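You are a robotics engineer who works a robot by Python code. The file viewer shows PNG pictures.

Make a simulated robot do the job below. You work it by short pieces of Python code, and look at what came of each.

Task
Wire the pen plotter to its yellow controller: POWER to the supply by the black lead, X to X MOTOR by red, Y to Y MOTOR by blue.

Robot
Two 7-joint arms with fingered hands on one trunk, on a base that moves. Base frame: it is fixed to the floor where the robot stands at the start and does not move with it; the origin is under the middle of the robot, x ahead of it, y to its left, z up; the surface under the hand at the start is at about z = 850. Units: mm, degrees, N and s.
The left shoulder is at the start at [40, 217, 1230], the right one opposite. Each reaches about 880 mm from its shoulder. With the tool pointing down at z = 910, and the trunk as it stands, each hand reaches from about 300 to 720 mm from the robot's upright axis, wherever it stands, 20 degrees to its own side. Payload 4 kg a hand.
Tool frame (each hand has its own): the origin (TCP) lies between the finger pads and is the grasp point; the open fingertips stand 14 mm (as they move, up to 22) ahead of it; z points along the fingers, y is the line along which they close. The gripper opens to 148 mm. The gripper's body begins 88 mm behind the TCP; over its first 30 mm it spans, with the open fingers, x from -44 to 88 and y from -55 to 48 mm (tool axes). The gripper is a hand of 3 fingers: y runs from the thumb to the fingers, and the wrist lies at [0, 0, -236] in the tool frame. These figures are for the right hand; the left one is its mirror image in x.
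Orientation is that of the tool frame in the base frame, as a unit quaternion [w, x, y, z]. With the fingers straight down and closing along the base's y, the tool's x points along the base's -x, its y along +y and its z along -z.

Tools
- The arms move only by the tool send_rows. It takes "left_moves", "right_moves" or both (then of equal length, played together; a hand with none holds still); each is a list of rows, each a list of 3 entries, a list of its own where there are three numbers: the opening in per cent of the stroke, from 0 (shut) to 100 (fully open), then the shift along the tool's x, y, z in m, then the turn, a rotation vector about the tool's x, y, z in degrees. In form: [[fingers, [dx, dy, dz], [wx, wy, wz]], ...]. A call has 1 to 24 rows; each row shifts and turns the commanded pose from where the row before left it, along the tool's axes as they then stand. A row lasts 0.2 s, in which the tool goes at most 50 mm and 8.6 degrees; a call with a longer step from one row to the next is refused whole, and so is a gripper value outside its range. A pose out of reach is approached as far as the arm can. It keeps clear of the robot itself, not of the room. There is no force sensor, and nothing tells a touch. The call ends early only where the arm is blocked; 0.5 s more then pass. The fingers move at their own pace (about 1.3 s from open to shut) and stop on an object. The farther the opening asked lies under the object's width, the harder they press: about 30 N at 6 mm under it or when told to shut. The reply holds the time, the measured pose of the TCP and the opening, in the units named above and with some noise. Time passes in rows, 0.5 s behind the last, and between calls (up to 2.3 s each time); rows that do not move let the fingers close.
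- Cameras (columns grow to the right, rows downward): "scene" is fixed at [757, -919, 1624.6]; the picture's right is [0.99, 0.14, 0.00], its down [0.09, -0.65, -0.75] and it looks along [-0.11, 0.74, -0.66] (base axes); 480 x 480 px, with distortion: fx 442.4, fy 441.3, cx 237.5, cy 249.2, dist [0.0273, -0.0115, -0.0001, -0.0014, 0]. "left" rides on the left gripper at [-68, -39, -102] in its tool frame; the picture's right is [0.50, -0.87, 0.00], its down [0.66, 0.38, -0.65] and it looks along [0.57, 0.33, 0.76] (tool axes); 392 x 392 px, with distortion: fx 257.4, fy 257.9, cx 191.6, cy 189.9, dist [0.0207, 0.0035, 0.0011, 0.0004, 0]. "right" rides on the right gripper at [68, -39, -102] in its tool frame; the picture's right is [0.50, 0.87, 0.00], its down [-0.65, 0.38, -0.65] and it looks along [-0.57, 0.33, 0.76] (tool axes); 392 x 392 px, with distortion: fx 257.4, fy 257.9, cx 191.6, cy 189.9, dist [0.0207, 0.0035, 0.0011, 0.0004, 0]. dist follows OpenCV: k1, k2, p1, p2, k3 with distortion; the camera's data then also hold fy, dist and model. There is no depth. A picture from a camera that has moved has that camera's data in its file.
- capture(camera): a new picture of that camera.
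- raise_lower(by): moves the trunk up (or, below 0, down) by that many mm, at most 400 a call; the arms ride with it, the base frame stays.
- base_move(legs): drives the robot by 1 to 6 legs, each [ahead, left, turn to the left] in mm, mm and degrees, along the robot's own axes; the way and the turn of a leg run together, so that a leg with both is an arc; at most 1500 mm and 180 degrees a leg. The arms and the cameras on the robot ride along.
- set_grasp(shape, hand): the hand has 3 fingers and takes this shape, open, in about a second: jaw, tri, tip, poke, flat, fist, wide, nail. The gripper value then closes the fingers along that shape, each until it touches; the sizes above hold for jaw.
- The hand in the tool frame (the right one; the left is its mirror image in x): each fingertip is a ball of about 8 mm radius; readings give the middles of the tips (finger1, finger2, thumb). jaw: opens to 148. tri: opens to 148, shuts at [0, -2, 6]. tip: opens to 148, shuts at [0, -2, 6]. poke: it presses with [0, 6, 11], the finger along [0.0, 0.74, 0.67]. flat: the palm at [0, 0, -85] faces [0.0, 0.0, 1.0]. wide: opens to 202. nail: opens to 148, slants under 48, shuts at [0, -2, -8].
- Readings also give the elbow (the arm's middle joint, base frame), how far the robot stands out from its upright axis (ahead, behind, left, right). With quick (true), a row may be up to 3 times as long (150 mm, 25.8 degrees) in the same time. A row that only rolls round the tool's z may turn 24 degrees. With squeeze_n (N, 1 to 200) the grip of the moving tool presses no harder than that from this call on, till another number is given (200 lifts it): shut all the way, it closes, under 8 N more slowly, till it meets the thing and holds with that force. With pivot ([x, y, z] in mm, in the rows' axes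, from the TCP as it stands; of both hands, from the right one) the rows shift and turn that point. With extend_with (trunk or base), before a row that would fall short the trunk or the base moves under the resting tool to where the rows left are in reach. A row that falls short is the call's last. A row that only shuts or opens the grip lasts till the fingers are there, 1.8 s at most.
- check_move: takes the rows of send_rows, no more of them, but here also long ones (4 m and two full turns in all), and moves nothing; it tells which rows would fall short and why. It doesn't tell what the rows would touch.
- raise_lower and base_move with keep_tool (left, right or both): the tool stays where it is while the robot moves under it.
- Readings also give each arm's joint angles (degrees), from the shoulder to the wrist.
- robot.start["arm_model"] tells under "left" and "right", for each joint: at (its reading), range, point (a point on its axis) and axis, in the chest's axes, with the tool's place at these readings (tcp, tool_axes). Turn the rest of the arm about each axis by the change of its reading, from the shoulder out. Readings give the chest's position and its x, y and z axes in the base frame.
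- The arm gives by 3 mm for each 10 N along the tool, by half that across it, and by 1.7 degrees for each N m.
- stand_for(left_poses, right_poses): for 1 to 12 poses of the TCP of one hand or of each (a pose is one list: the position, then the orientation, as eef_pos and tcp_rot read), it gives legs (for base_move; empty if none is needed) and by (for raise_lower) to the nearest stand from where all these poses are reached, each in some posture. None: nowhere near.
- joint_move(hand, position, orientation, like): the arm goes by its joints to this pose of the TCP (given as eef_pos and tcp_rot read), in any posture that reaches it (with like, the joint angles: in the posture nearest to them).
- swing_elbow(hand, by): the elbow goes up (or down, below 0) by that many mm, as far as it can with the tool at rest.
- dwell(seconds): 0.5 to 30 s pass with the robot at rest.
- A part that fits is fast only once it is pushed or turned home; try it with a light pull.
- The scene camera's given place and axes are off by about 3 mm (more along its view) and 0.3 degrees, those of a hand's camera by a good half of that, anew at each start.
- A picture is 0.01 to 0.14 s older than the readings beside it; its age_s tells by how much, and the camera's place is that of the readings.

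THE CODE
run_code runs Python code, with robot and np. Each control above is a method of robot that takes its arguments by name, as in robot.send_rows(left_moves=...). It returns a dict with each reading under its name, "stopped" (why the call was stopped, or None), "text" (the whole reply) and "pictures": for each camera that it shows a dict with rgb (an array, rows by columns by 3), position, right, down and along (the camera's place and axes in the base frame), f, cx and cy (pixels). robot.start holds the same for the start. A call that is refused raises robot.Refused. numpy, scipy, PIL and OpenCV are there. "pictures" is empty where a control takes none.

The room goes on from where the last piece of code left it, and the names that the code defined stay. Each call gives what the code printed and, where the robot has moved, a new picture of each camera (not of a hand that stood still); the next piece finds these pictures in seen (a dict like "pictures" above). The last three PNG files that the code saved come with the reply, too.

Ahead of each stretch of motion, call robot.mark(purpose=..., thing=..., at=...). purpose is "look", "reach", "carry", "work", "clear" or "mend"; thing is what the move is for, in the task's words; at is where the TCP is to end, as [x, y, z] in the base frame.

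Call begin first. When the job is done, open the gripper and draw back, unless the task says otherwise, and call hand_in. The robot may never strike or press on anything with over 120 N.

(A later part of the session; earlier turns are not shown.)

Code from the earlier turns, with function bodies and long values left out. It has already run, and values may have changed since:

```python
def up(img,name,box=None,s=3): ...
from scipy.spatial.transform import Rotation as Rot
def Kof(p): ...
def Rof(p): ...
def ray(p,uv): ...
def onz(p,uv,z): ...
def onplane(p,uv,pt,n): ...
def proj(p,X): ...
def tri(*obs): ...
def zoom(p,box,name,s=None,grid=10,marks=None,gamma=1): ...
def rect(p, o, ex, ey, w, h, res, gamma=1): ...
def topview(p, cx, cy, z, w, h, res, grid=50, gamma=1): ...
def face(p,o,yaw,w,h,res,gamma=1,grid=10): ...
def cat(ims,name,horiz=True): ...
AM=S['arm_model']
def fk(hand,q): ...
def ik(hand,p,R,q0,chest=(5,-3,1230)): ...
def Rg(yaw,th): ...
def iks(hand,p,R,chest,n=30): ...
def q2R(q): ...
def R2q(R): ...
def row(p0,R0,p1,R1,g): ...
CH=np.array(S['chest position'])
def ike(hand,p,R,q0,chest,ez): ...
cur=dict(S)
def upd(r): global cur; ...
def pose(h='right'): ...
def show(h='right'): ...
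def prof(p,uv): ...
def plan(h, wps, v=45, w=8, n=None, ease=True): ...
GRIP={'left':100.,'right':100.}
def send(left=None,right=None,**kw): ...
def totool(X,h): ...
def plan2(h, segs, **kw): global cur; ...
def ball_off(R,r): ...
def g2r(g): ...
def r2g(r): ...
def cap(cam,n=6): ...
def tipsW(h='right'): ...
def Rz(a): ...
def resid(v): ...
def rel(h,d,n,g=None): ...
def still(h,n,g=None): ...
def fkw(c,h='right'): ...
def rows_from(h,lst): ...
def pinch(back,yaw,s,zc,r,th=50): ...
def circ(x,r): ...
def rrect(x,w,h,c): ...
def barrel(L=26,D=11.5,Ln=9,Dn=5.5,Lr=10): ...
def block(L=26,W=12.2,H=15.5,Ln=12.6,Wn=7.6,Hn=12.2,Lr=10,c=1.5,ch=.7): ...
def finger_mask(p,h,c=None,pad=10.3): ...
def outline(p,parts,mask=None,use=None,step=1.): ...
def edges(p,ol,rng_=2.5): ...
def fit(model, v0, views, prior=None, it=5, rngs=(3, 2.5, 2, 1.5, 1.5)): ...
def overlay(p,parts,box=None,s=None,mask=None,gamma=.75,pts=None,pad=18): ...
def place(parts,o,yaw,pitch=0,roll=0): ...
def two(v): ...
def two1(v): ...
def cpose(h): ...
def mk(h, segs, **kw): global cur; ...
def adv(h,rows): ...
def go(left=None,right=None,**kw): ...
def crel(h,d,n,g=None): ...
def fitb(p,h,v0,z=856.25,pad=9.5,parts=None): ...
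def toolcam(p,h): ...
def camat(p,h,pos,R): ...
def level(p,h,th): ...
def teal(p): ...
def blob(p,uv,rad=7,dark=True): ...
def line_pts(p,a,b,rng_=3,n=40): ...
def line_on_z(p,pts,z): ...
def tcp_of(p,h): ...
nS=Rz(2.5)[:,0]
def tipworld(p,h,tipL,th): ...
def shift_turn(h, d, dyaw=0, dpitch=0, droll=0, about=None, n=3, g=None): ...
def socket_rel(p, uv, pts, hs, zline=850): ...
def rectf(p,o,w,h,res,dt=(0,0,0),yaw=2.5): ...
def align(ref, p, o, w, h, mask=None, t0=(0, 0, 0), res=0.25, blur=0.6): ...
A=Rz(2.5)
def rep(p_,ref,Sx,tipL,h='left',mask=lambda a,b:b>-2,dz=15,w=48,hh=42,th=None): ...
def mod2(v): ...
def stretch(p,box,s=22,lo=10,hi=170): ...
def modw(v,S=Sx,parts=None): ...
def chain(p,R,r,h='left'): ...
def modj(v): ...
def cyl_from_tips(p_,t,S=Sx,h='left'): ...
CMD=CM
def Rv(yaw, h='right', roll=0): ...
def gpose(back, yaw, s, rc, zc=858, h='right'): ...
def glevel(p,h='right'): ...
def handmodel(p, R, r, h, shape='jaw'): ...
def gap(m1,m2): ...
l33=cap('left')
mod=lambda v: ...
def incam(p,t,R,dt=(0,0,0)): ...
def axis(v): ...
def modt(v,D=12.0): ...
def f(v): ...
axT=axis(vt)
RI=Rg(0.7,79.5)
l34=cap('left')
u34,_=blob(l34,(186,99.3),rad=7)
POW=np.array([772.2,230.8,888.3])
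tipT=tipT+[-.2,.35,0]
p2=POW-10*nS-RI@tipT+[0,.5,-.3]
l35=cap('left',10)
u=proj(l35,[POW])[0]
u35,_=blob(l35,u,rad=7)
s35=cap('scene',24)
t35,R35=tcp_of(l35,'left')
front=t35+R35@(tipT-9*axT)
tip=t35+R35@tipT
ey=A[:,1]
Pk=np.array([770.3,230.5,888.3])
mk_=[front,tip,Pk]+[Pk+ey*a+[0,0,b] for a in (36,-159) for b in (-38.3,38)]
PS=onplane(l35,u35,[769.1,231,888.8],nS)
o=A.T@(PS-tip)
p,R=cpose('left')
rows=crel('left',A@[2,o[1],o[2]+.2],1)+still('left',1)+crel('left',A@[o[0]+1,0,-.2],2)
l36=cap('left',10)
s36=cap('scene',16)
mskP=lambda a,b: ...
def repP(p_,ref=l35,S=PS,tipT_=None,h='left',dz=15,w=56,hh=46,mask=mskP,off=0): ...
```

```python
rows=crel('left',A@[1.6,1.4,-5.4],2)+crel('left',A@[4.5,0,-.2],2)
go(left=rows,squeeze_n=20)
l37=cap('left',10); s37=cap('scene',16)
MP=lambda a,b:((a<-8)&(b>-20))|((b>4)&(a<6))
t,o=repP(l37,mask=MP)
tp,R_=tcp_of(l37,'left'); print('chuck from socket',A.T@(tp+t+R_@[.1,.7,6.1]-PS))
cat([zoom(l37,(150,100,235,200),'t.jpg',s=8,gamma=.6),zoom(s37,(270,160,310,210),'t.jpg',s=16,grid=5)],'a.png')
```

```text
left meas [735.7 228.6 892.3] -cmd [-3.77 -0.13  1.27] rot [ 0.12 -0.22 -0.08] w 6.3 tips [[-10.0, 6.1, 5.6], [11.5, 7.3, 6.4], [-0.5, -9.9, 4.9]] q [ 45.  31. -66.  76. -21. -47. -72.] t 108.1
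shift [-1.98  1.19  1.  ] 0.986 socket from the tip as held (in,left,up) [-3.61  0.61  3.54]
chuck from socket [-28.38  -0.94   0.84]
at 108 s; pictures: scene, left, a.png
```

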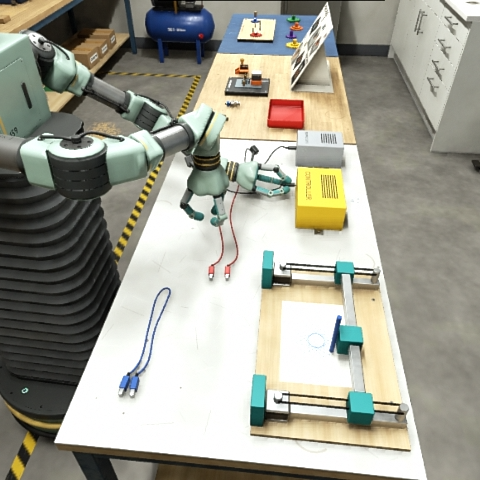

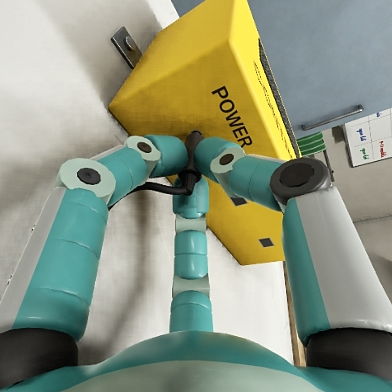

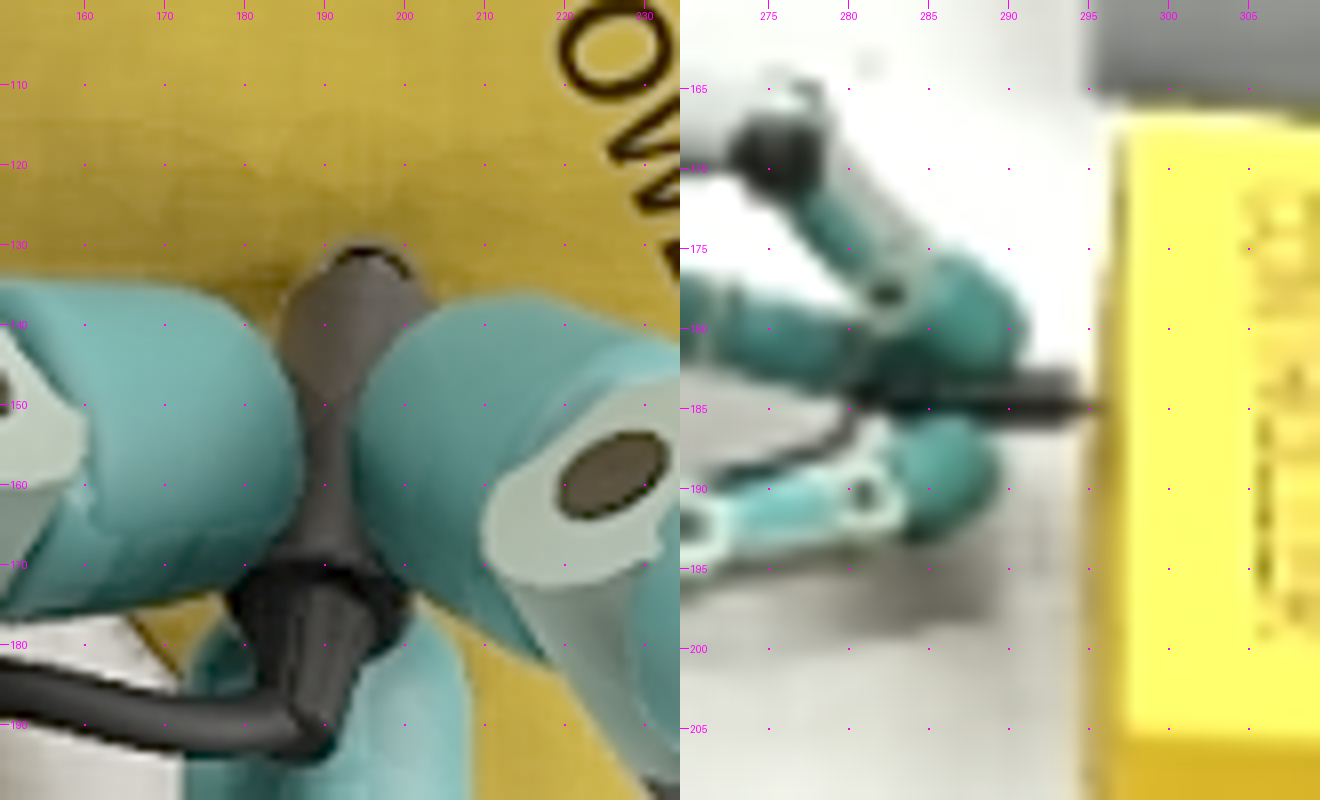

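```python
rows=crel('left',A@[9,.7,-.3],3)
go(left=rows,squeeze_n=20)
l38=cap('left',10); s38=cap('scene',16)
t,o=repP(l38,mask=MP)
tp,R_=tcp_of(l38,'left'); print('chuck from socket',A.T@(tp+t+R_@[.1,.7,6.1]-PS))
cat([zoom(l38,(150,100,235,200),'t.jpg',s=8,gamma=.6),zoom(s38,(270,160,310,210),'t.jpg',s=16,grid=5)],'a.png')
```

```text
left meas [741.5 228.4 892.2] -cmd [-6.93 -1.42  1.47] rot [ 0.12 -0.22 -0.08] w 7.1 tips [[-9.5, 7.2, 6.0], [11.6, 8.0, 6.7], [-0.1, -9.1, 4.9]] q [ 46.  30. -67.  74. -22. -45. -72.] t 109.3
shift [-2.3   0.33  0.42] 0.983 socket from the tip as held (in,left,up) [-9.28 -0.69  2.98]
chuck from socket [-22.7    0.45   1.44]
at 109 s; pictures: scene, left, a.png
```

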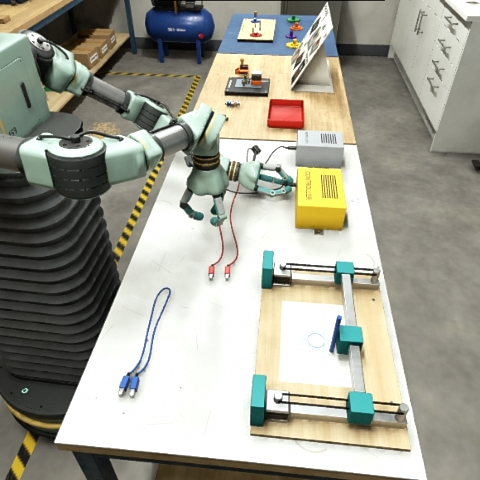

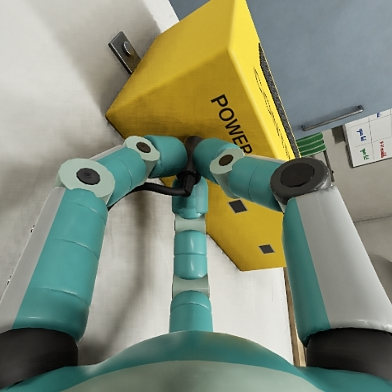

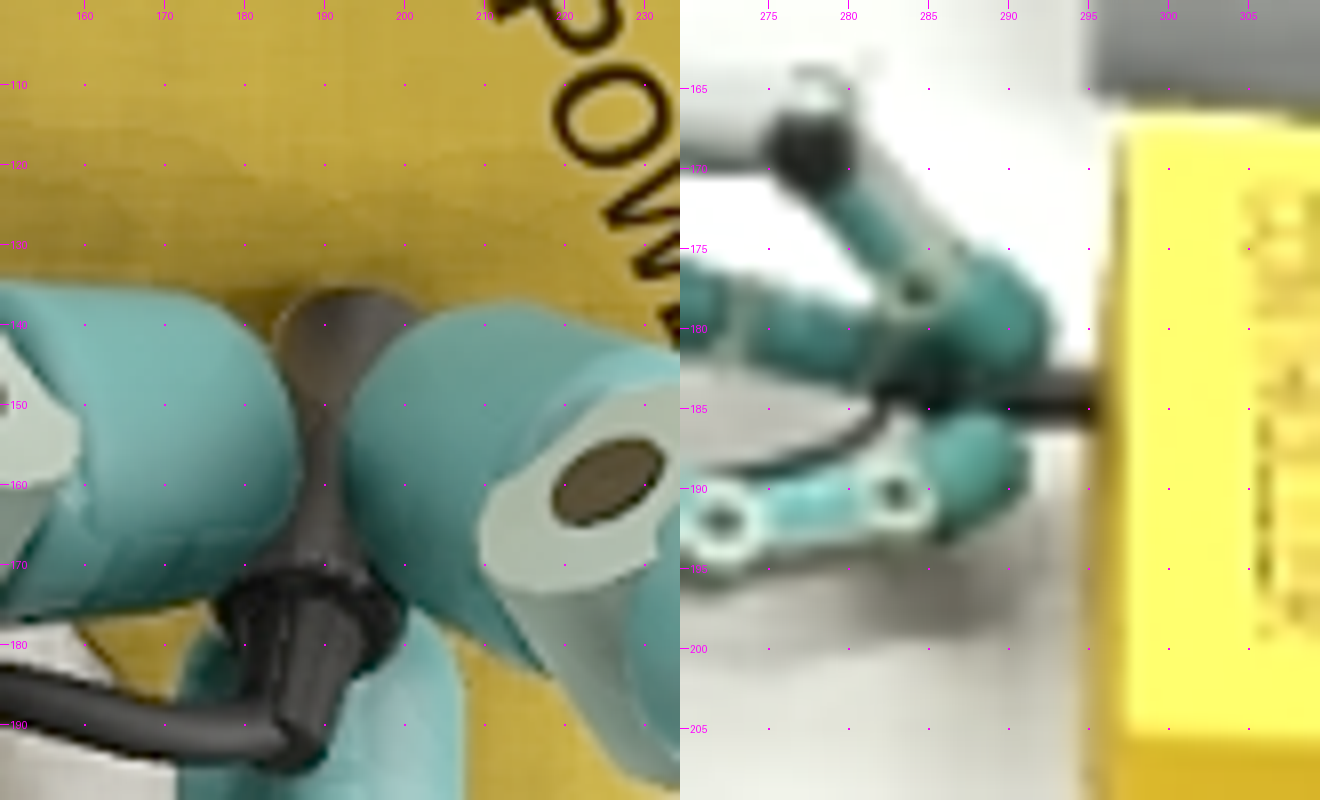

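```python
def shifted(p,t): q=dict(p); q['position']=np.array(p['position'])+t; return q
B12=barrel(27.3,12.1,9,5.3)
def seatfit(p_,t,S,parts,L,h='left',v0=(0,2.5,0),use=[0,2],box=None,extra=None):
    q=shifted(p_,t)
    def mod(v):
        R=Rot.from_euler('ZYX',[v[1],-v[2],0],degrees=True).as_matrix(); return place(parts,S-(L+v[0])*R[:,0],v[1],v[2])
    m=teal(q) if extra is None else teal(q)|extra
    v,sd,e=fit(mod,v0,[(q,m,use)],prior=[3,5,5]); print('gap,yaw,pitch',v,sd,e); return overlay(q,mod(v),s=10,gamma=.55,box=box)
seatfit(l38,t,PS,B12,27.3,use=[0],box=(160,120,225,200)).save('a.png')
```

```text
gap,yaw,pitch [ 0.68  1.9  -0.46] [0.72 3.76 1.97] (13, 0.1979186614443746)
at 109 s; pictures: a.png
```

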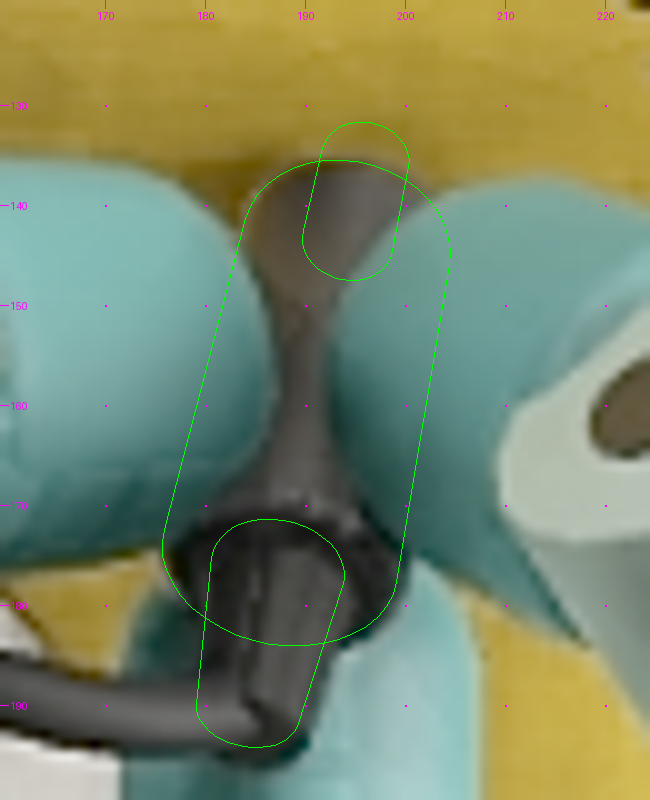

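```python
go(left=crel('left',A@[2.2,0,0],1),squeeze_n=20)
l39=cap('left',10); t9,o=repP(l39,mask=MP); a=seatfit(l39,t9,PS,B12,27.3,use=[0],box=(160,120,225,200))
robot.mark(purpose='work',thing='light pull on the black plug in POWER',at=[float(x) for x in CMD['left'][0]-10.8*nS])
go(left=crel('left',A@[-10.8,0,.5],3),squeeze_n=20)
l40=cap('left',10); s40=cap('scene',16); t0,o=repP(l40,mask=MP); b=seatfit(l40,t0,PS,B12,27.3,use=[0],box=(160,120,225,200))
cat([a,b,zoom(s40,(270,160,310,210),'t.jpg',s=16,grid=5)],'a.png')
```

```text
left meas [742.  228.6 892.3] -cmd [-8.63 -1.32  1.57] rot [ 0.11 -0.23 -0.19] w 7.7 tips [[-8.3, 7.1, 5.1], [10.4, 8.1, 6.7], [-0.1, -9.1, 4.9]] q [ 46.  30. -67.  73. -22. -45. -72.] t 110.2
shift [-2.24  0.34  0.42] 0.983 socket from the tip as held (in,left,up) [-9.84 -0.79  2.91]
gap,yaw,pitch [ 0.47  1.34 -0.33] [0.57 2.45 1.18] (14, 0.21094930089143624)
left meas [741.  230.  893.8] -cmd [1.16 0.56 2.57] rot [ 0.05 -0.29 -0.13] w 7.6 tips [[-9.2, 5.5, 5.1], [10.9, 7.6, 6.1], [-0.1, -9.1, 4.9]] q [ 46.  31. -66.  75. -21. -46. -72.] t 111.2
shift [-1.94  0.2   0.85] 0.984 socket from the tip as held (in,left,up) [-8.6  -0.9   2.87]
gap,yaw,pitch [ 0.6   2.42 -0.62] [0.71 4.34 2.4 ] (12, 0.21844468548315996)
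at 111 s; pictures: scene, a.png
```

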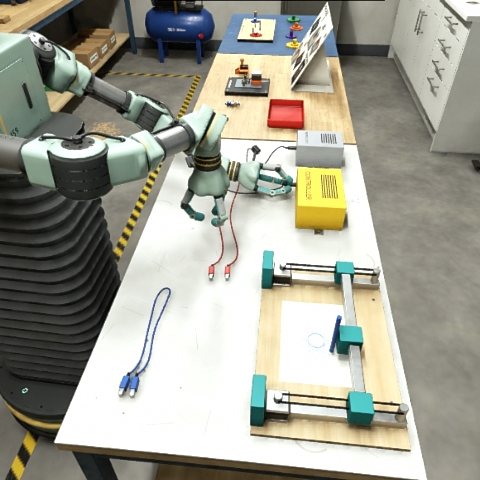

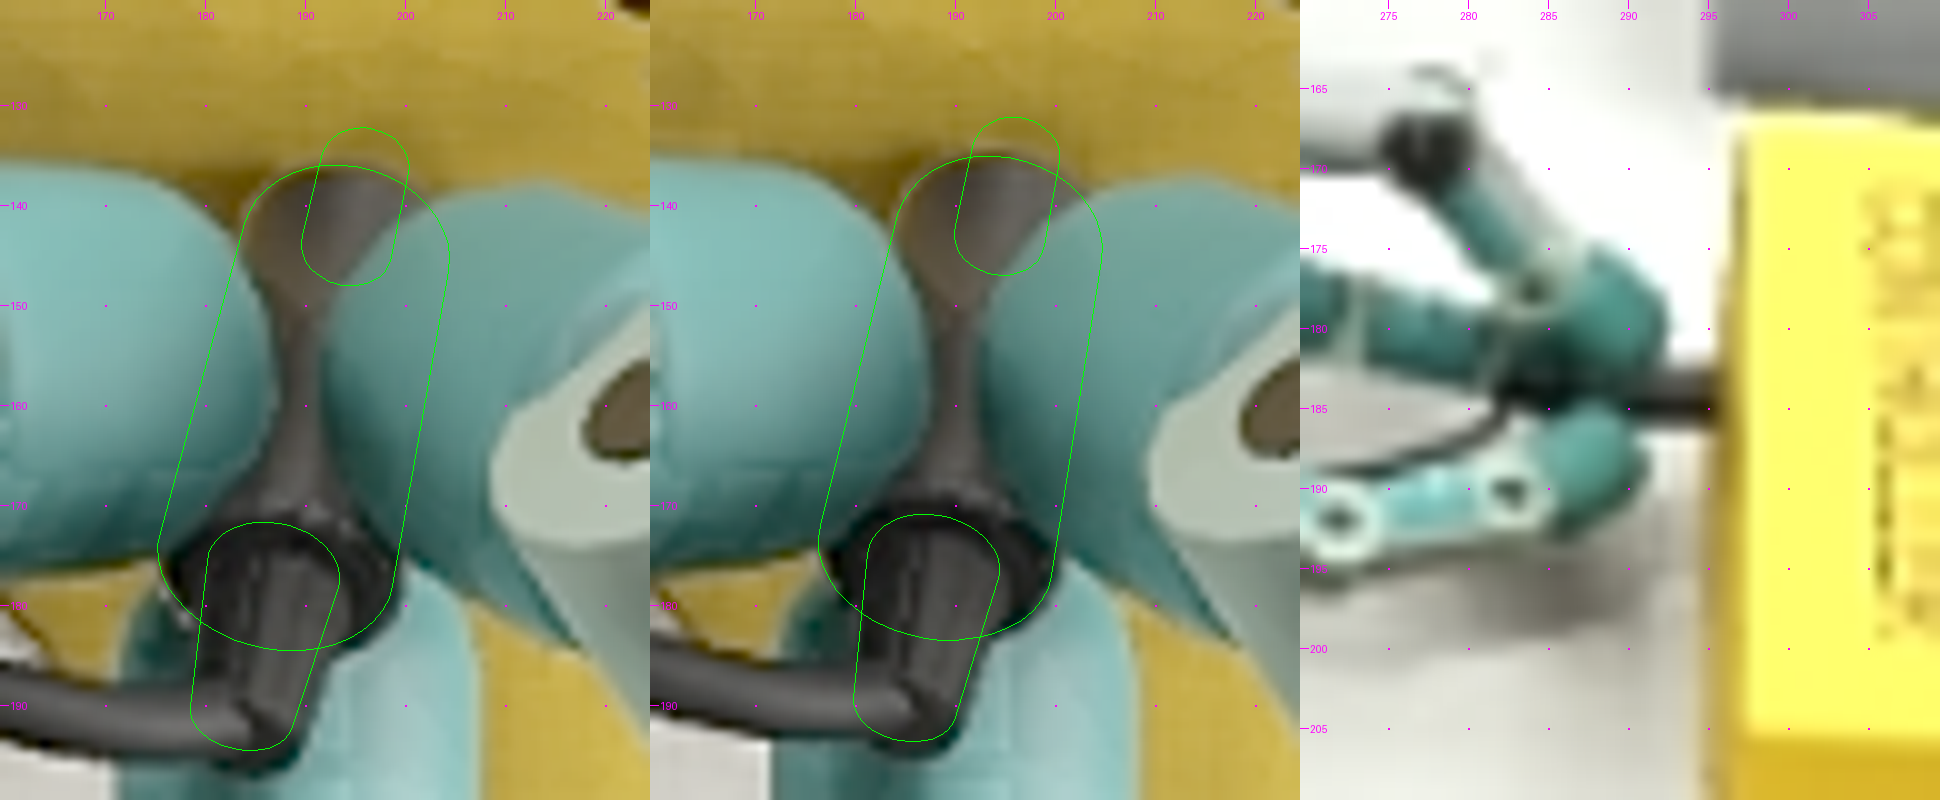

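```python
BLOCK=block()
r34=cap('right',10)
def fitk(views,v0,z=857.75):
    v,sd,e=fit(lambda v:place(BLOCK,[v[0],v[1],z],v[2]),v0,views,prior=[8,8,15],rngs=(4,3,2,1.5,1.5)); print('plug',v,sd,e); return v
print(onz(r34,(200,158),858),onz(r34,(179,184),858))
b0=onz(r34,(199,157),858); 
vB=fitk([(r34,teal(r34),[0,1])],[b0[0],b0[1],-80])
vB2=fitk([(l33,teal(l33),[0,1])],vB)
a0=onz(l33,(162,129),858); print(a0)
vA=fitk([(l33,teal(l33),[0,1])],[a0[0],a0[1],-80])
cat([overlay(r34,place(BLOCK,[vB[0],vB[1],857.75],vB[2]),s=10),overlay(l33,place(BLOCK,[vB2[0],vB2[1],857.75],vB2[2]),s=10),overlay(l33,place(BLOCK,[vA[0],vA[1],857.75],vA[2]),s=10)],'a.png')
topview(s40,600,-60,853,1200,500,.75,grid=100).save('b.png')
print(AM['left']['range'],AM['right']['range']); print([ (k,cur[k]) for k in cur if 'stand' in k or 'robot' in k or 'out' in k])
```

```text
[ 617.37 -122.39  858.  ] [ 622.16 -162.31  858.  ]
plug [ 615.35 -124.67  -83.42] [0.14 0.2  0.38] (83, 0.19485506205337186)
plug [ 617.97 -126.09  -82.86] [0.14 0.28 0.41] (65, 0.18325834144001943)
[ 578.7 -129.9  858. ]
plug [ 578.54 -131.5   -82.73] [0.18 0.4  0.45] (46, 0.19995807086598294)
[[-66.0, 170.0], [-23.0, 147.0], [-147.0, 147.0], [2.0, 144.0], [-164.0, 164.0], [-164.0, 164.0], [-172.0, 172.0]] [[-66.0, 170.0], [-23.0, 147.0], [-147.0, 147.0], [2.0, 144.0], [-164.0, 164.0], [-164.0, 164.0], [-172.0, 172.0]]
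[("left joints allow a turn about the tool's z of", [160.0, -260.0]), ('robot x, y, heading', [1.1, -0.5, 0.1]), ('stands out', [759.0, 276.0, 460.0, 369.0])]
at 111 s; pictures: b.png
```

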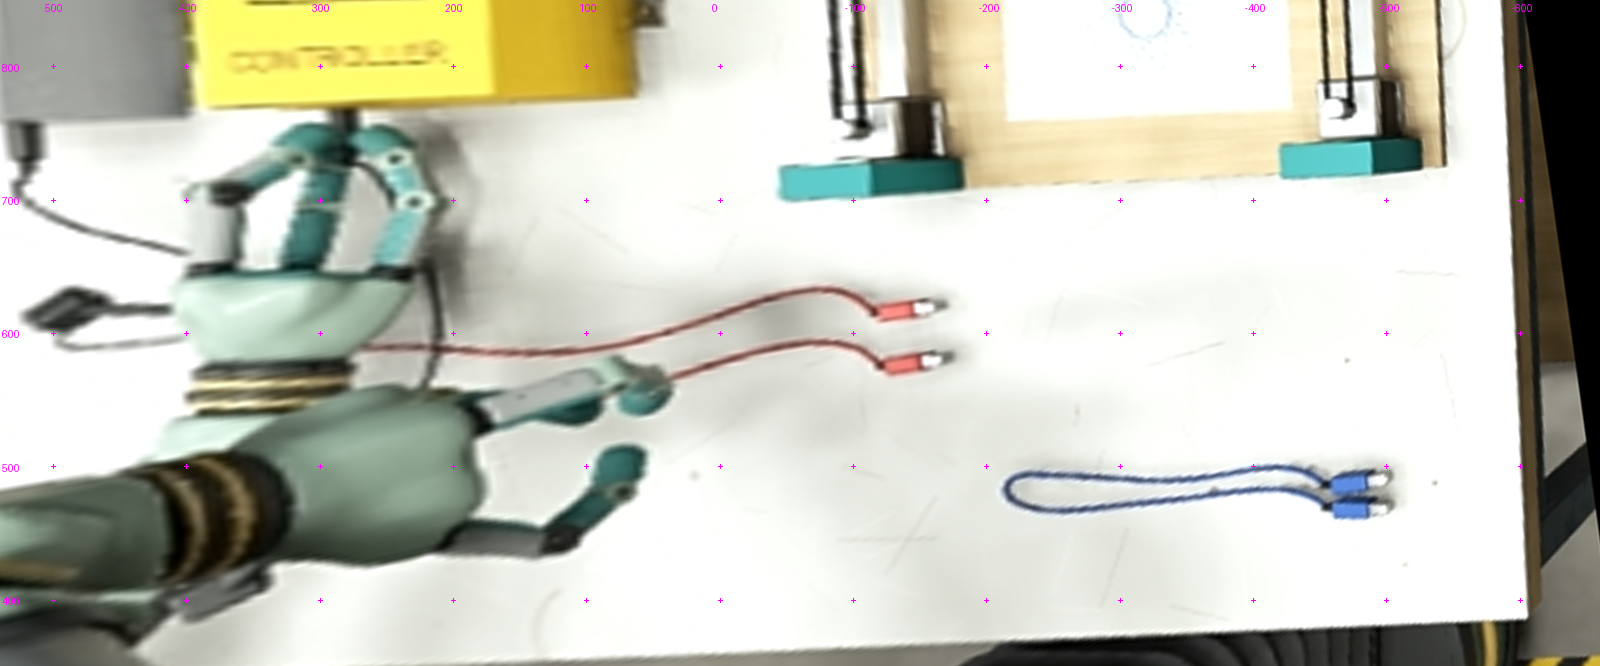

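```python
Rx=lambda a: Rot.from_euler('x',a,degrees=True).as_matrix()
def Rplug(yaw,pitch=0,roll=0): return Rot.from_euler('ZYX',[yaw,-pitch,roll],degrees=True).as_matrix()
TL=14.
def recv(back,RL,sc=8.,back_off=0,tilt=TL):
    RP=RL@Rx(90); R=RP@Rg(0,90-tilt)
    return np.array(back)+RP@[sc-back_off,0,-1.8]-6*R[:,2],R
qL=np.array(cur['left_joint angles']); qR=np.array(cur['right_joint angles'])
for yaw in (-40,-50,-60):
  for bk in ([560,-30,955],[590,-20,955]):
    RL=Rplug(yaw); pl,Rl_=recv(bk,RL); pr=np.array(bk)+38*RL[:,0]+[0,0,6.5]; Rr=Rv(yaw)
    a=ike('left',pl,Rl_,[58,37,-89,115,5,-35,-12],CH,1070); b=ike('right',pr,Rr,qR,CH,1215)
    print(yaw,bk,a[0].round(),round(a[1],1),'|',b[0].round(),round(b[1],1))
for r_ in (24,21,15): print(r_,gap(handmodel(pl,Rl_,r_,'left'),handmodel(pr,Rr,11.6,'right')))
# insertion reach with the base shifted
SK={'X':[772,169,888.8],'Y':[774.7,107,888.8],'YM':[706.2,-155.5,888],'XM':[723.4,-495.9,886.2]}
for by in (0,-300,-400,-450,-550):
    for k,S_ in SK.items():
        o=[]
        for d in (20,90):
            q,e,el=ike('left',np.array(S_)-d*nS,Rg(2.5,76),qL,CH+[0,by,0],1070); o.append((q.round().astype(int).tolist(),round(e,1)))
        print(by,k,o)
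```

```text
-40 [560, -30, 955] [  64.   22. -112.  106.  -17.  -84. -133.] 0.0 | [  87.   12.  -92.   66.  122. -104.   67.] 0.0
-40 [590, -20, 955] [  64.   23. -109.  102.  -21.  -76. -135.] 0.0 | [  87.    6.  -92.   52.  123. -104.   59.] 0.0
-50 [560, -30, 955] [  63.   28. -109.  105.  -31.  -64. -136.] 0.0 | [  87.   13.  -92.   68.  122. -104.   78.] 0.0
-50 [590, -20, 955] [  63.   28. -105.  100.  -35.  -57. -136.] 0.0 | [  87.    7.  -92.   55.  122. -104.   71.] 0.0
-60 [560, -30, 955] [  62.   31. -104.  102.  -49.  -45. -133.] 0.0 | [  87.   14.  -92.   71.  122. -104.   89.] 0.0
-60 [590, -20, 955] [  61.   31. -101.   96.  -55.  -39. -128.] 0.0 | [  87.    9.  -92.   58.  122. -104.   82.] 0.0
24 [(('th0', 'th0'), np.float64(0.4)), (('th0', 'th1'), np.float64(1.9)), (('f10', 'f11'), np.float64(4.2))]
21 [(('th0', 'th0'), np.float64(0.4)), (('th0', 'th1'), np.float64(2.6)), (('f10', 'f11'), np.float64(4.8))]
15 [(('th0', 'th0'), np.float64(1.6)), (('th0', 'th1'), np.float64(5.0)), (('f10', 'f10'), np.float64(5.5))]
0 X [([63, 24, -97, 70, -3, -61, -53], np.float64(0.0)), ([62, 30, -101, 89, 1, -77, -48], np.float64(0.0))]
0 Y [([64, 16, -100, 65, 1, -65, -52], np.float64(0.0)), ([64, 21, -104, 85, 7, -83, -45], np.float64(0.0))]
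0 YM [([56, -20, -90, 39, -2, -73, -57], np.float64(5.4)), ([63, -18, -114, 58, 27, -99, -36], np.float64(0.0))]
0 XM [([59, -20, -90, 49, -4, -43, -74], np.float64(239.5)), ([55, -20, -90, 55, -6, -49, -72], np.float64(221.8))]
-300 X [([54, 44, -76, 49, -67, -15, -26], np.float64(0.0)), ([43, 55, -69, 73, -40, -24, -51], np.float64(0.0))]
-300 Y [([55, 43, -80, 59, -36, -25, -50], np.float64(0.0)), ([47, 53, -76, 80, -26, -36, -57], np.float64(0.0))]
-300 YM [([63, 27, -102, 87, 3, -79, -47], np.float64(0.0)), ([62, 30, -108, 102, 8, -96, -39], np.float64(0.0))]
-300 XM [([57, -20, -90, 38, -3, -66, -61], np.float64(35.5)), ([52, -20, -90, 49, -1, -83, -57], np.float64(15.7))]
-400 X [([55, 34, -37, 11, -31, 29, -119], np.float64(9.6)), ([42, 54, -61, 52, 52, 13, -164], np.float64(0.0))]
-400 Y [([54, 42, -72, 37, 56, 13, -165], np.float64(0.0)), ([43, 55, -66, 65, -57, -17, -38], np.float64(0.0))]
-400 YM [([58, 39, -94, 88, -7, -65, -53], np.float64(0.0)), ([56, 45, -98, 104, -5, -79, -48], np.float64(0.0))]
-400 XM [([64, -12, -109, 48, 15, -78, -46], np.float64(0.0)), ([65, -8, -113, 69, 25, -100, -35], np.float64(0.0))]
-450 X [([56, 37, -47, 11, -22, 28, -117], np.float64(32.6)), ([47, 50, -62, 32, 11, 26, -130], np.float64(0.0))]
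-450 Y [([55, 33, -38, 11, -29, 29, -120], np.float64(6.1)), ([40, 53, -55, 54, 55, 10, -169], np.float64(0.0))]
-450 YM [([55, 45, -89, 87, -12, -57, -55], np.float64(0.0)), ([51, 51, -90, 102, -11, -68, -52], np.float64(0.0))]
-450 XM [([65, -3, -108, 60, 14, -82, -44], np.float64(0.0)), ([65, 0, -112, 78, 23, -102, -34], np.float64(0.0))]
-550 X [([57, 42, -50, 11, -23, 25, -110], np.float64(84.0)), ([51, 45, -29, 11, -42, 36, -114], np.float64(43.5))]
-550 Y [([57, 39, -49, 11, -22, 26, -114], np.float64(52.9)), ([51, 43, -33, 11, -36, 39, -119], np.float64(11.8))]
-550 YM [([48, 52, -77, 80, -25, -38, -57], np.float64(0.0)), ([38, 59, -71, 96, -24, -47, -58], np.float64(0.0))]
-550 XM [([65, 13, -105, 75, 9, -82, -45], np.float64(0.0)), ([65, 15, -110, 91, 16, -100, -36], np.float64(0.0))]
at 111 s; pictures: none, as the robot has not moved
```

```python
p,R=cpose('left'); g=r2g(24)
tgt=p+A@[-75,-12,62]
robot.mark(purpose='clear',thing='black plug in POWER',at=[float(x) for x in tgt])
rows=still('left',2,g)
GRIP['left']=g
rows+=mk('left',[[(p+A@[-14,0,14],R,g),(tgt,Rg(-4,77),g)]],n=5)
go(left=rows,squeeze_n=20)
l41=cap('left',10); s41=cap('scene',10)
cat([zoom(l41,(0,0,392,392),'t.jpg',s=2,gamma=.8,grid=0),zoom(s41,(180,120,340,260),'t.jpg',s=6,grid=0)],'a.png')
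face(l41,PS-60*A[:,1],2.5,230,100,.16).save('b.png')
```

```text
left meas [665.4 214.4 953.4] -cmd [-0.04  0.22  0.17] rot [0.02 0.21 0.08] w 31.0 tips [[-21.1, 11.9, 6.3], [20.9, 12.2, 5.8], [-0.3, -23.8, 5.9]] q [ 45.  42. -66. 104.  -1. -61. -82.] t 113.9
at 114 s; pictures: scene, left, a.png, b.png
```

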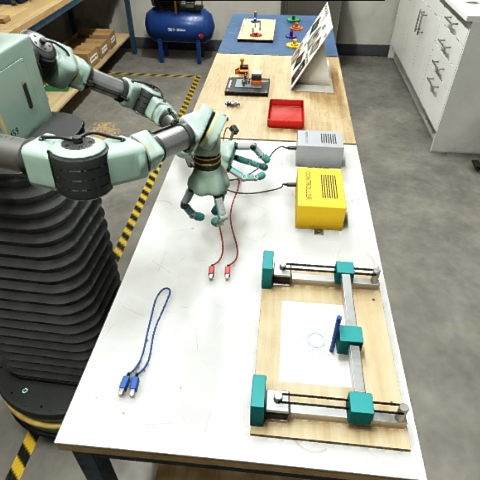

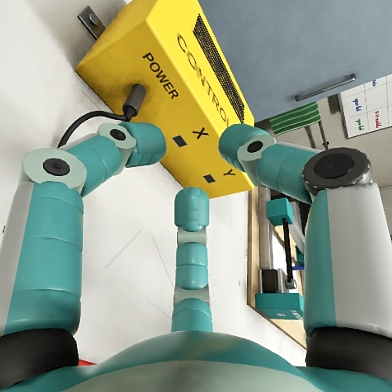

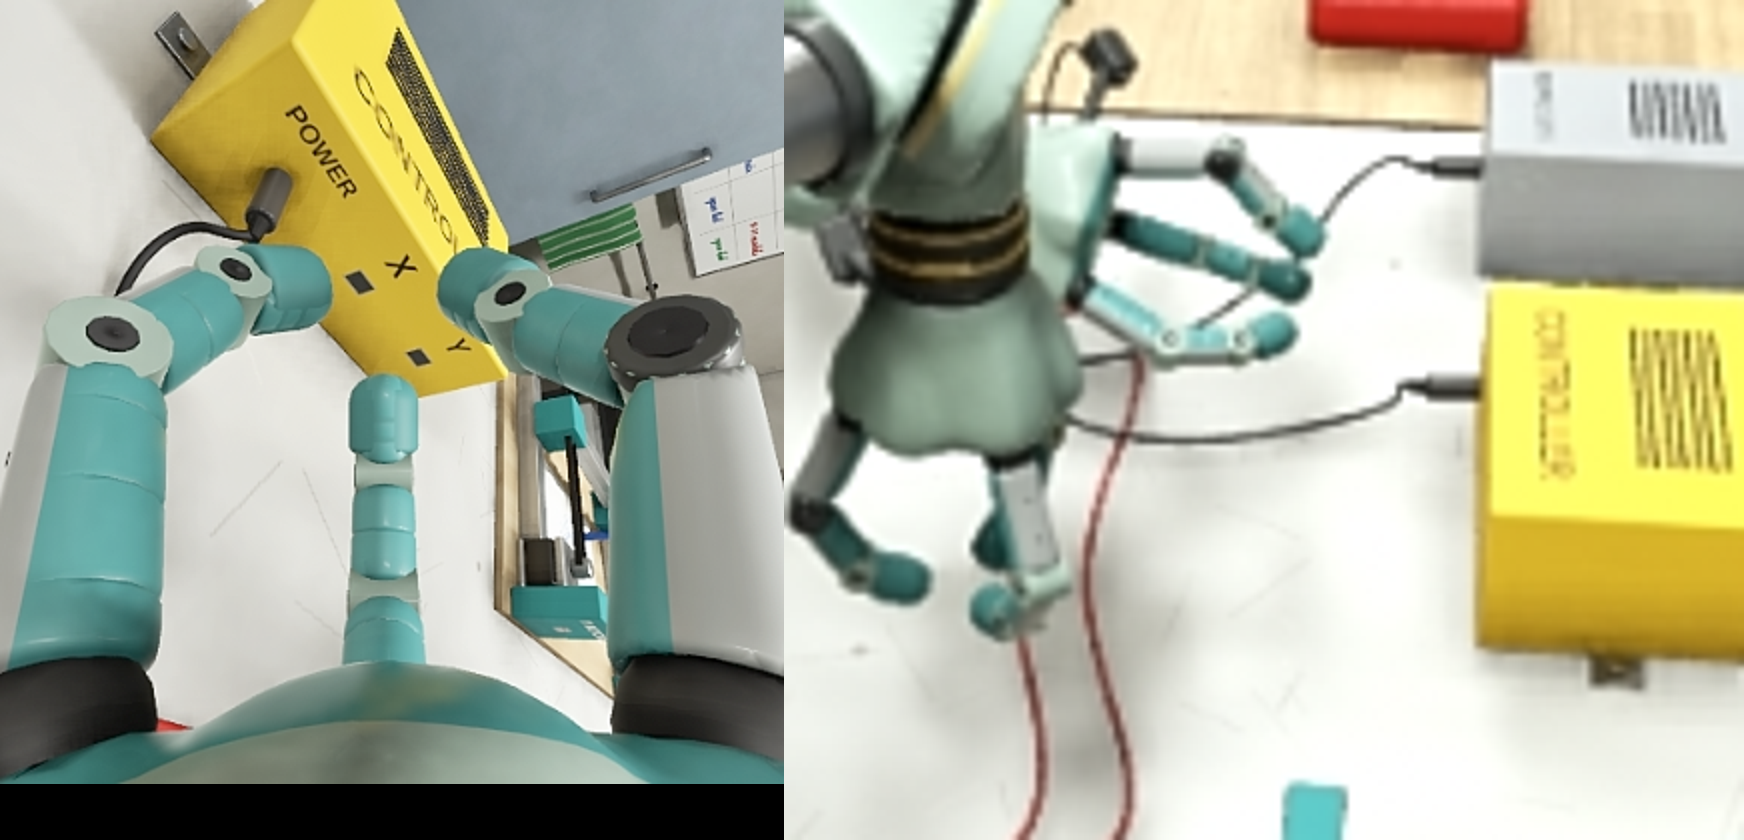

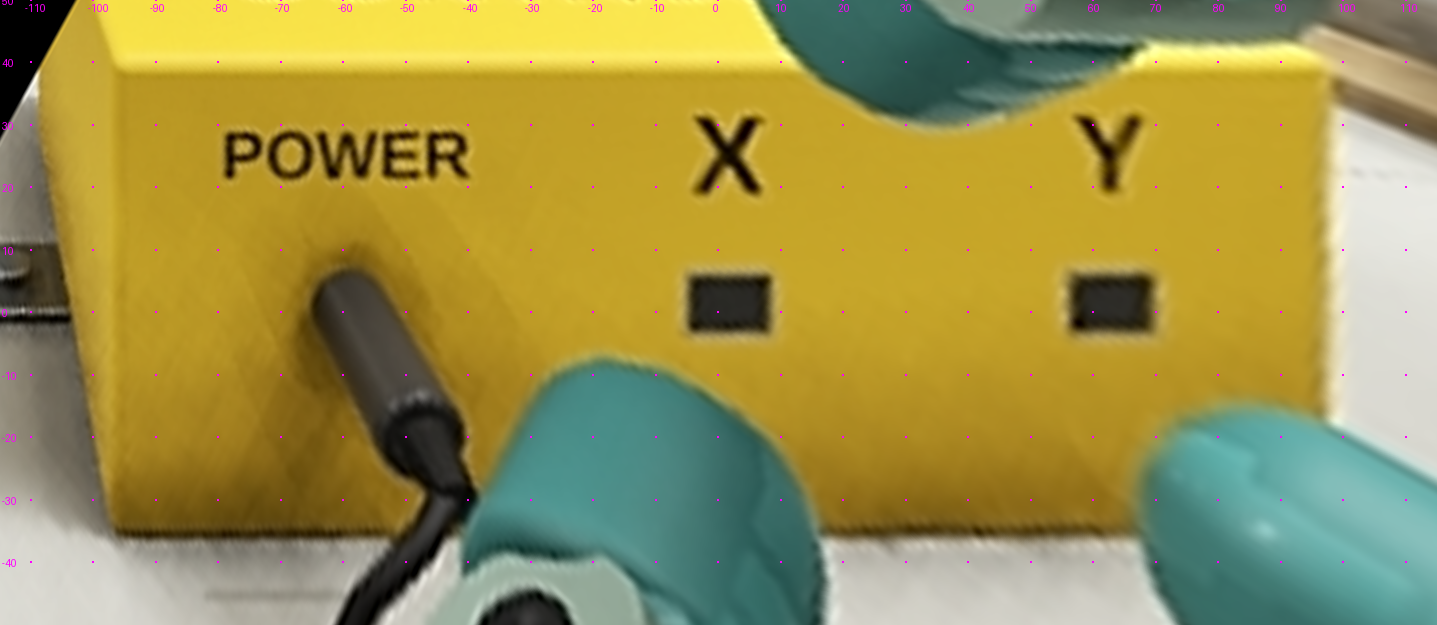

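```python
def give(back,yaw,z=864.5,s=38.5): f=Rz(yaw)[:,0]; return np.array([back[0],back[1],z])+s*f,Rv(yaw)
pg,Rg_=give(vB,vB[2])
HB=np.array([570,-40,957.]); HY=-50
pw,Rw=recv(HB,Rplug(HY),back_off=0); pw=pw-62*Rw[:,2]
robot.mark(purpose='reach',thing='red lead, first plug',at=[float(x) for x in pg])
upd(robot.set_grasp(shape='jaw',hand='right')); GRIP['right']=100
rl=mk('left',[[(pw,Rw,r2g(21))]])
n=len(rl)
p,R=cpose('right')
rr=mk('right',[[(pg*[1,1,0]+[-6,14,935],Rv(-75),r2g(24)),(pg+[0,0,32],Rg_,r2g(19))]],n=9)
print(n,len(rr))
rr=rr+[[rr[-1][0],[0,0,0],[0,0,0]]]*(n-len(rr))
print(robot.check_move(left_moves=rl,right_moves=rr)['text'])
def trace(rl,rr,rL=21,rR=None):
    pl,Rl_=cpose('left'); pr,Rr=cpose('right')
    for a,b in zip(rl,rr):
        pl=pl+Rl_@np.array(a[1])*1000; Rl_=Rl_@Rot.from_rotvec(np.radians(a[2])).as_matrix()
        pr=pr+Rr@np.array(b[1])*1000; Rr=Rr@Rot.from_rotvec(np.radians(b[2])).as_matrix()
        ml=handmodel(pl,Rl_,max(g2r(a[0]),14),'left'); mr=handmodel(pr,Rr,max(g2r(b[0]),11.6),'right')
        print(pl.round(),pr.round(),gap(ml,mr)[:1],'low',(ml[0][:,2]-ml[1]).min().round(),(mr[0][:,2]-mr[1]).min().round())
trace(rl,rr)
```

```text
14 9
every row is in reach
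left fingertips at the last pose, as now bent (base frame): [[534.0, 1.0, 978.0], [534.0, 1.0, 936.0], [513.0, -28.0, 957.0]]
right fingertips at the last pose, as now bent (base frame): [[684.0, -114.0, 891.0], [628.0, -243.0, 891.0], [545.0, -130.0, 890.0]]
[660. 206. 953.] [574. -87. 972.] [(('f22', 'f11'), np.float64(158.2))] low 924.0 957.0
[649. 189. 954.] [ 584. -101.  969.] [(('f22', 'f11'), np.float64(172.5))] low 918.0 954.0
[638. 172. 954.] [ 593. -113.  964.] [(('f22', 'f11'), np.float64(187.2))] low 912.0 949.0
[627. 155. 954.] [ 600. -125.  958.] [(('th2', 'cam'), np.float64(173.4))] low 907.0 943.0
[616. 138. 955.] [ 607. -135.  949.] [(('th2', 'cam'), np.float64(158.6))] low 903.0 934.0
[605. 121. 955.] [ 612. -145.  940.] [(('th2', 'cam'), np.float64(147.1))] low 898.0 925.0
[593. 105. 955.] [ 616. -153.  928.] [(('th1', 'cam'), np.float64(137.9))] low 893.0 913.0
[582.  88. 955.] [ 619. -160.  908.] [(('th0', 'cam'), np.float64(125.2))] low 889.0 893.0
[571.  71. 956.] [ 620. -163.  896.] [(('th0', 'cam'), np.float64(114.3))] low 887.0 882.0
[560.  54. 956.] [ 620. -163.  896.] [(('th0', 'cam'), np.float64(103.6))] low 886.0 882.0
[549.  37. 956.] [ 620. -163.  896.] [(('th0', 'cam'), np.float64(96.1))] low 887.0 882.0
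[538.  20. 957.] [ 620. -163.  896.] [(('th0', 'cam'), np.float64(92.2))] low 889.0 882.0
[527.   3. 957.] [ 620. -163.  896.] [(('f10', 'cam'), np.float64(90.7))] low 893.0 882.0
[522.  -5. 957.] [ 620. -163.  896.] [(('f10', 'cam'), np.float64(87.4))] low 895.0 882.0
at 115 s; pictures: scene, right
```

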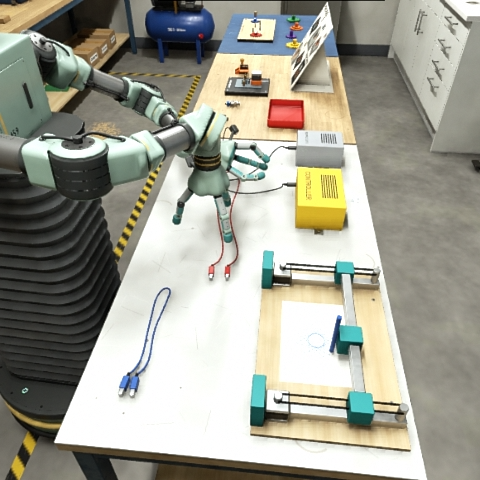

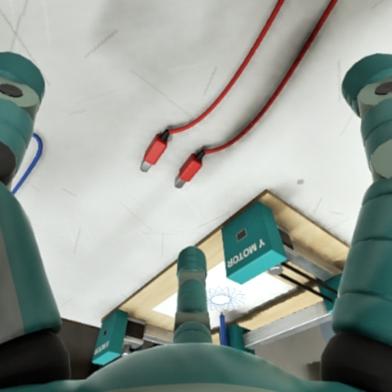

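```python
r35=cap('right',10)
go(left=rl,right=rr,squeeze_n=10)
r36=cap('right',10); l42=cap('left',6)
vB=fitk([(r36,teal(r36),[0,1])],vB)
print(tcp_of(r36,'right')[0])
cat([overlay(r36,place(BLOCK,[vB[0],vB[1],857.75],vB[2]),s=9),zoom(r36,(100,100,290,290),'t.jpg',s=4,grid=0,gamma=.8)],'a.png')
```

```text
left meas [521.5  -5.5 957. ] -cmd [-0.01 -0.5   0.  ] rot [-0.13  0.13 -0.08] w 25.9 tips [[-17.6, 10.7, 5.9], [18.7, 9.6, 5.9], [0.2, -20.7, 5.7]] q [  58.   34. -105.  115.  -33.  -66. -143.] t 118.4
right meas [ 618.5 -162.4  895.9] -cmd [-1.26  0.52 -0.6 ] rot [ 0.06 -0.1   0.16] w 22.5 tips [[16.2, 9.1, 5.7], [-15.1, 9.1, 6.2], [-0.3, -19.3, 5.4]] q [ 84.  21. -97.  62. 118. -94.  93.] t 118.4
plug [ 615.65 -121.64  -83.23] [0.06 0.12 0.18] (174, 0.4053275559005865)
[ 617.97 -160.52  895.57]
at 118 s; pictures: scene, right, left, a.png
```

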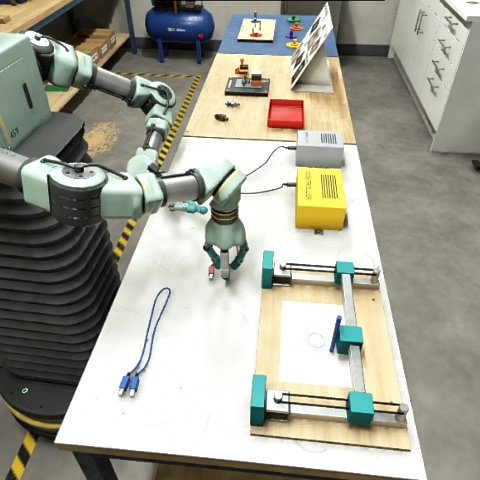

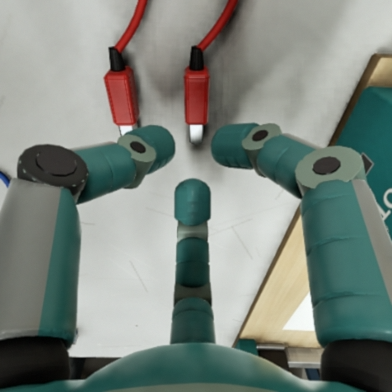

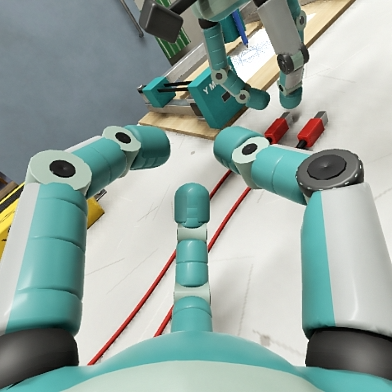

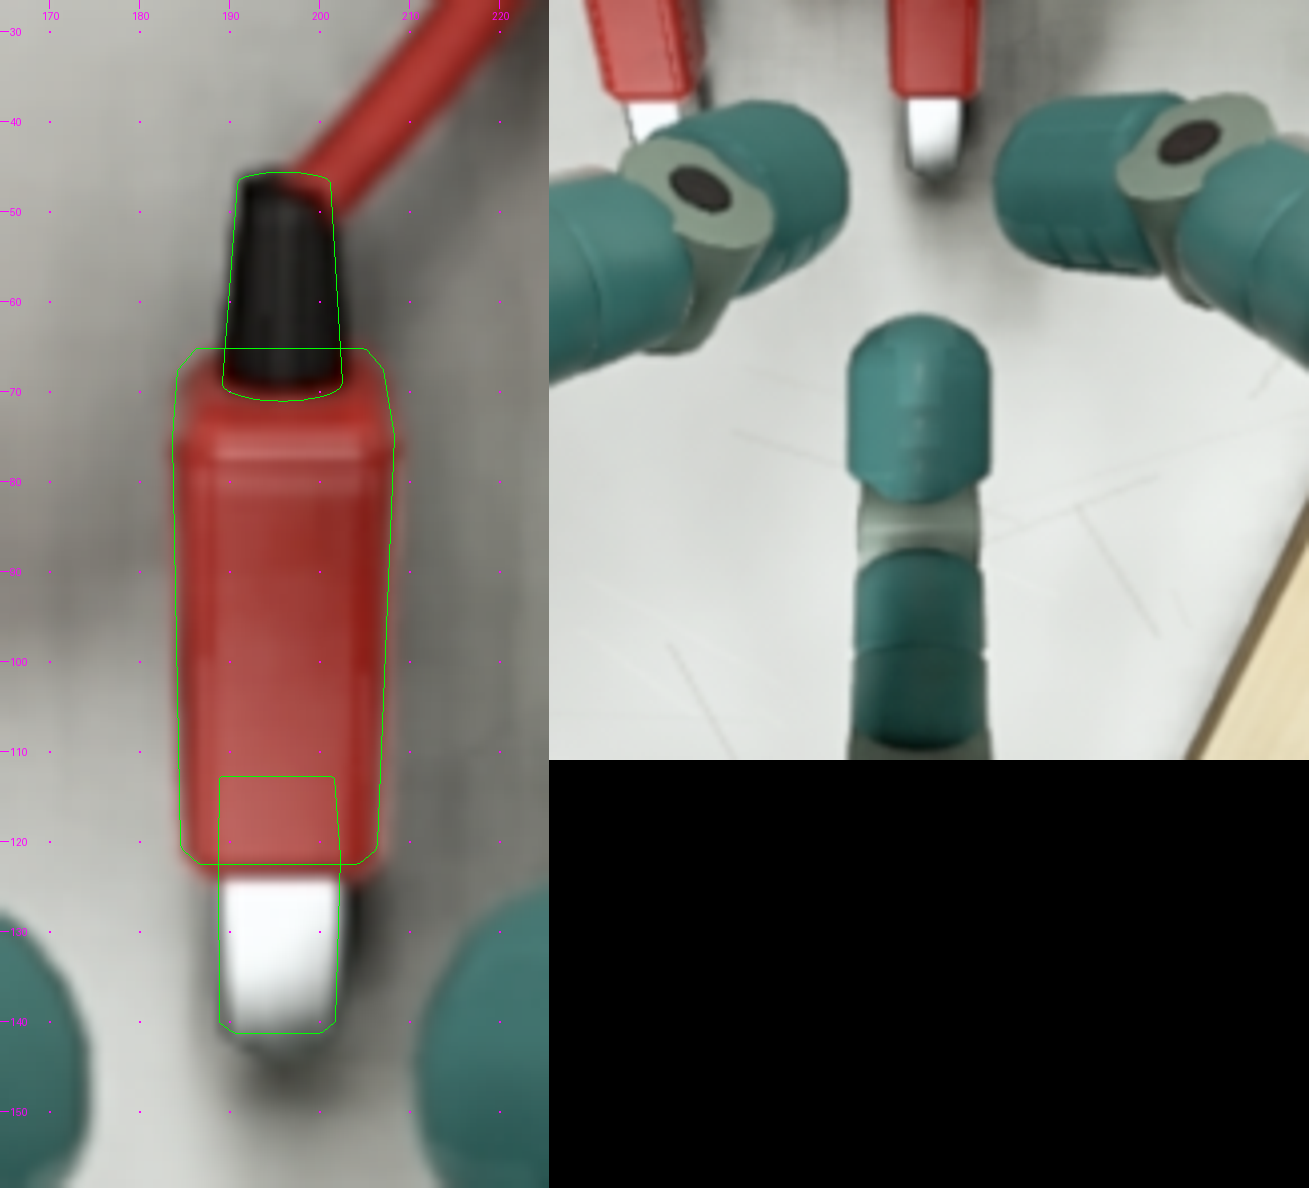

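```python
cat([zoom(r36,(176,105,216,155),'t.jpg',s=14,gamma=1.3,grid=5),zoom(l42,(260,100,340,160),'t.jpg',s=12,gamma=.9),],'a.png')
cat([zoom(r35,(130,120,215,195),'t.jpg',s=10,gamma=.9),zoom(l33,(135,75,195,140),'t.jpg',s=12,gamma=.9),],'b.png')
```

```text
at 118 s; pictures: a.png, b.png
```

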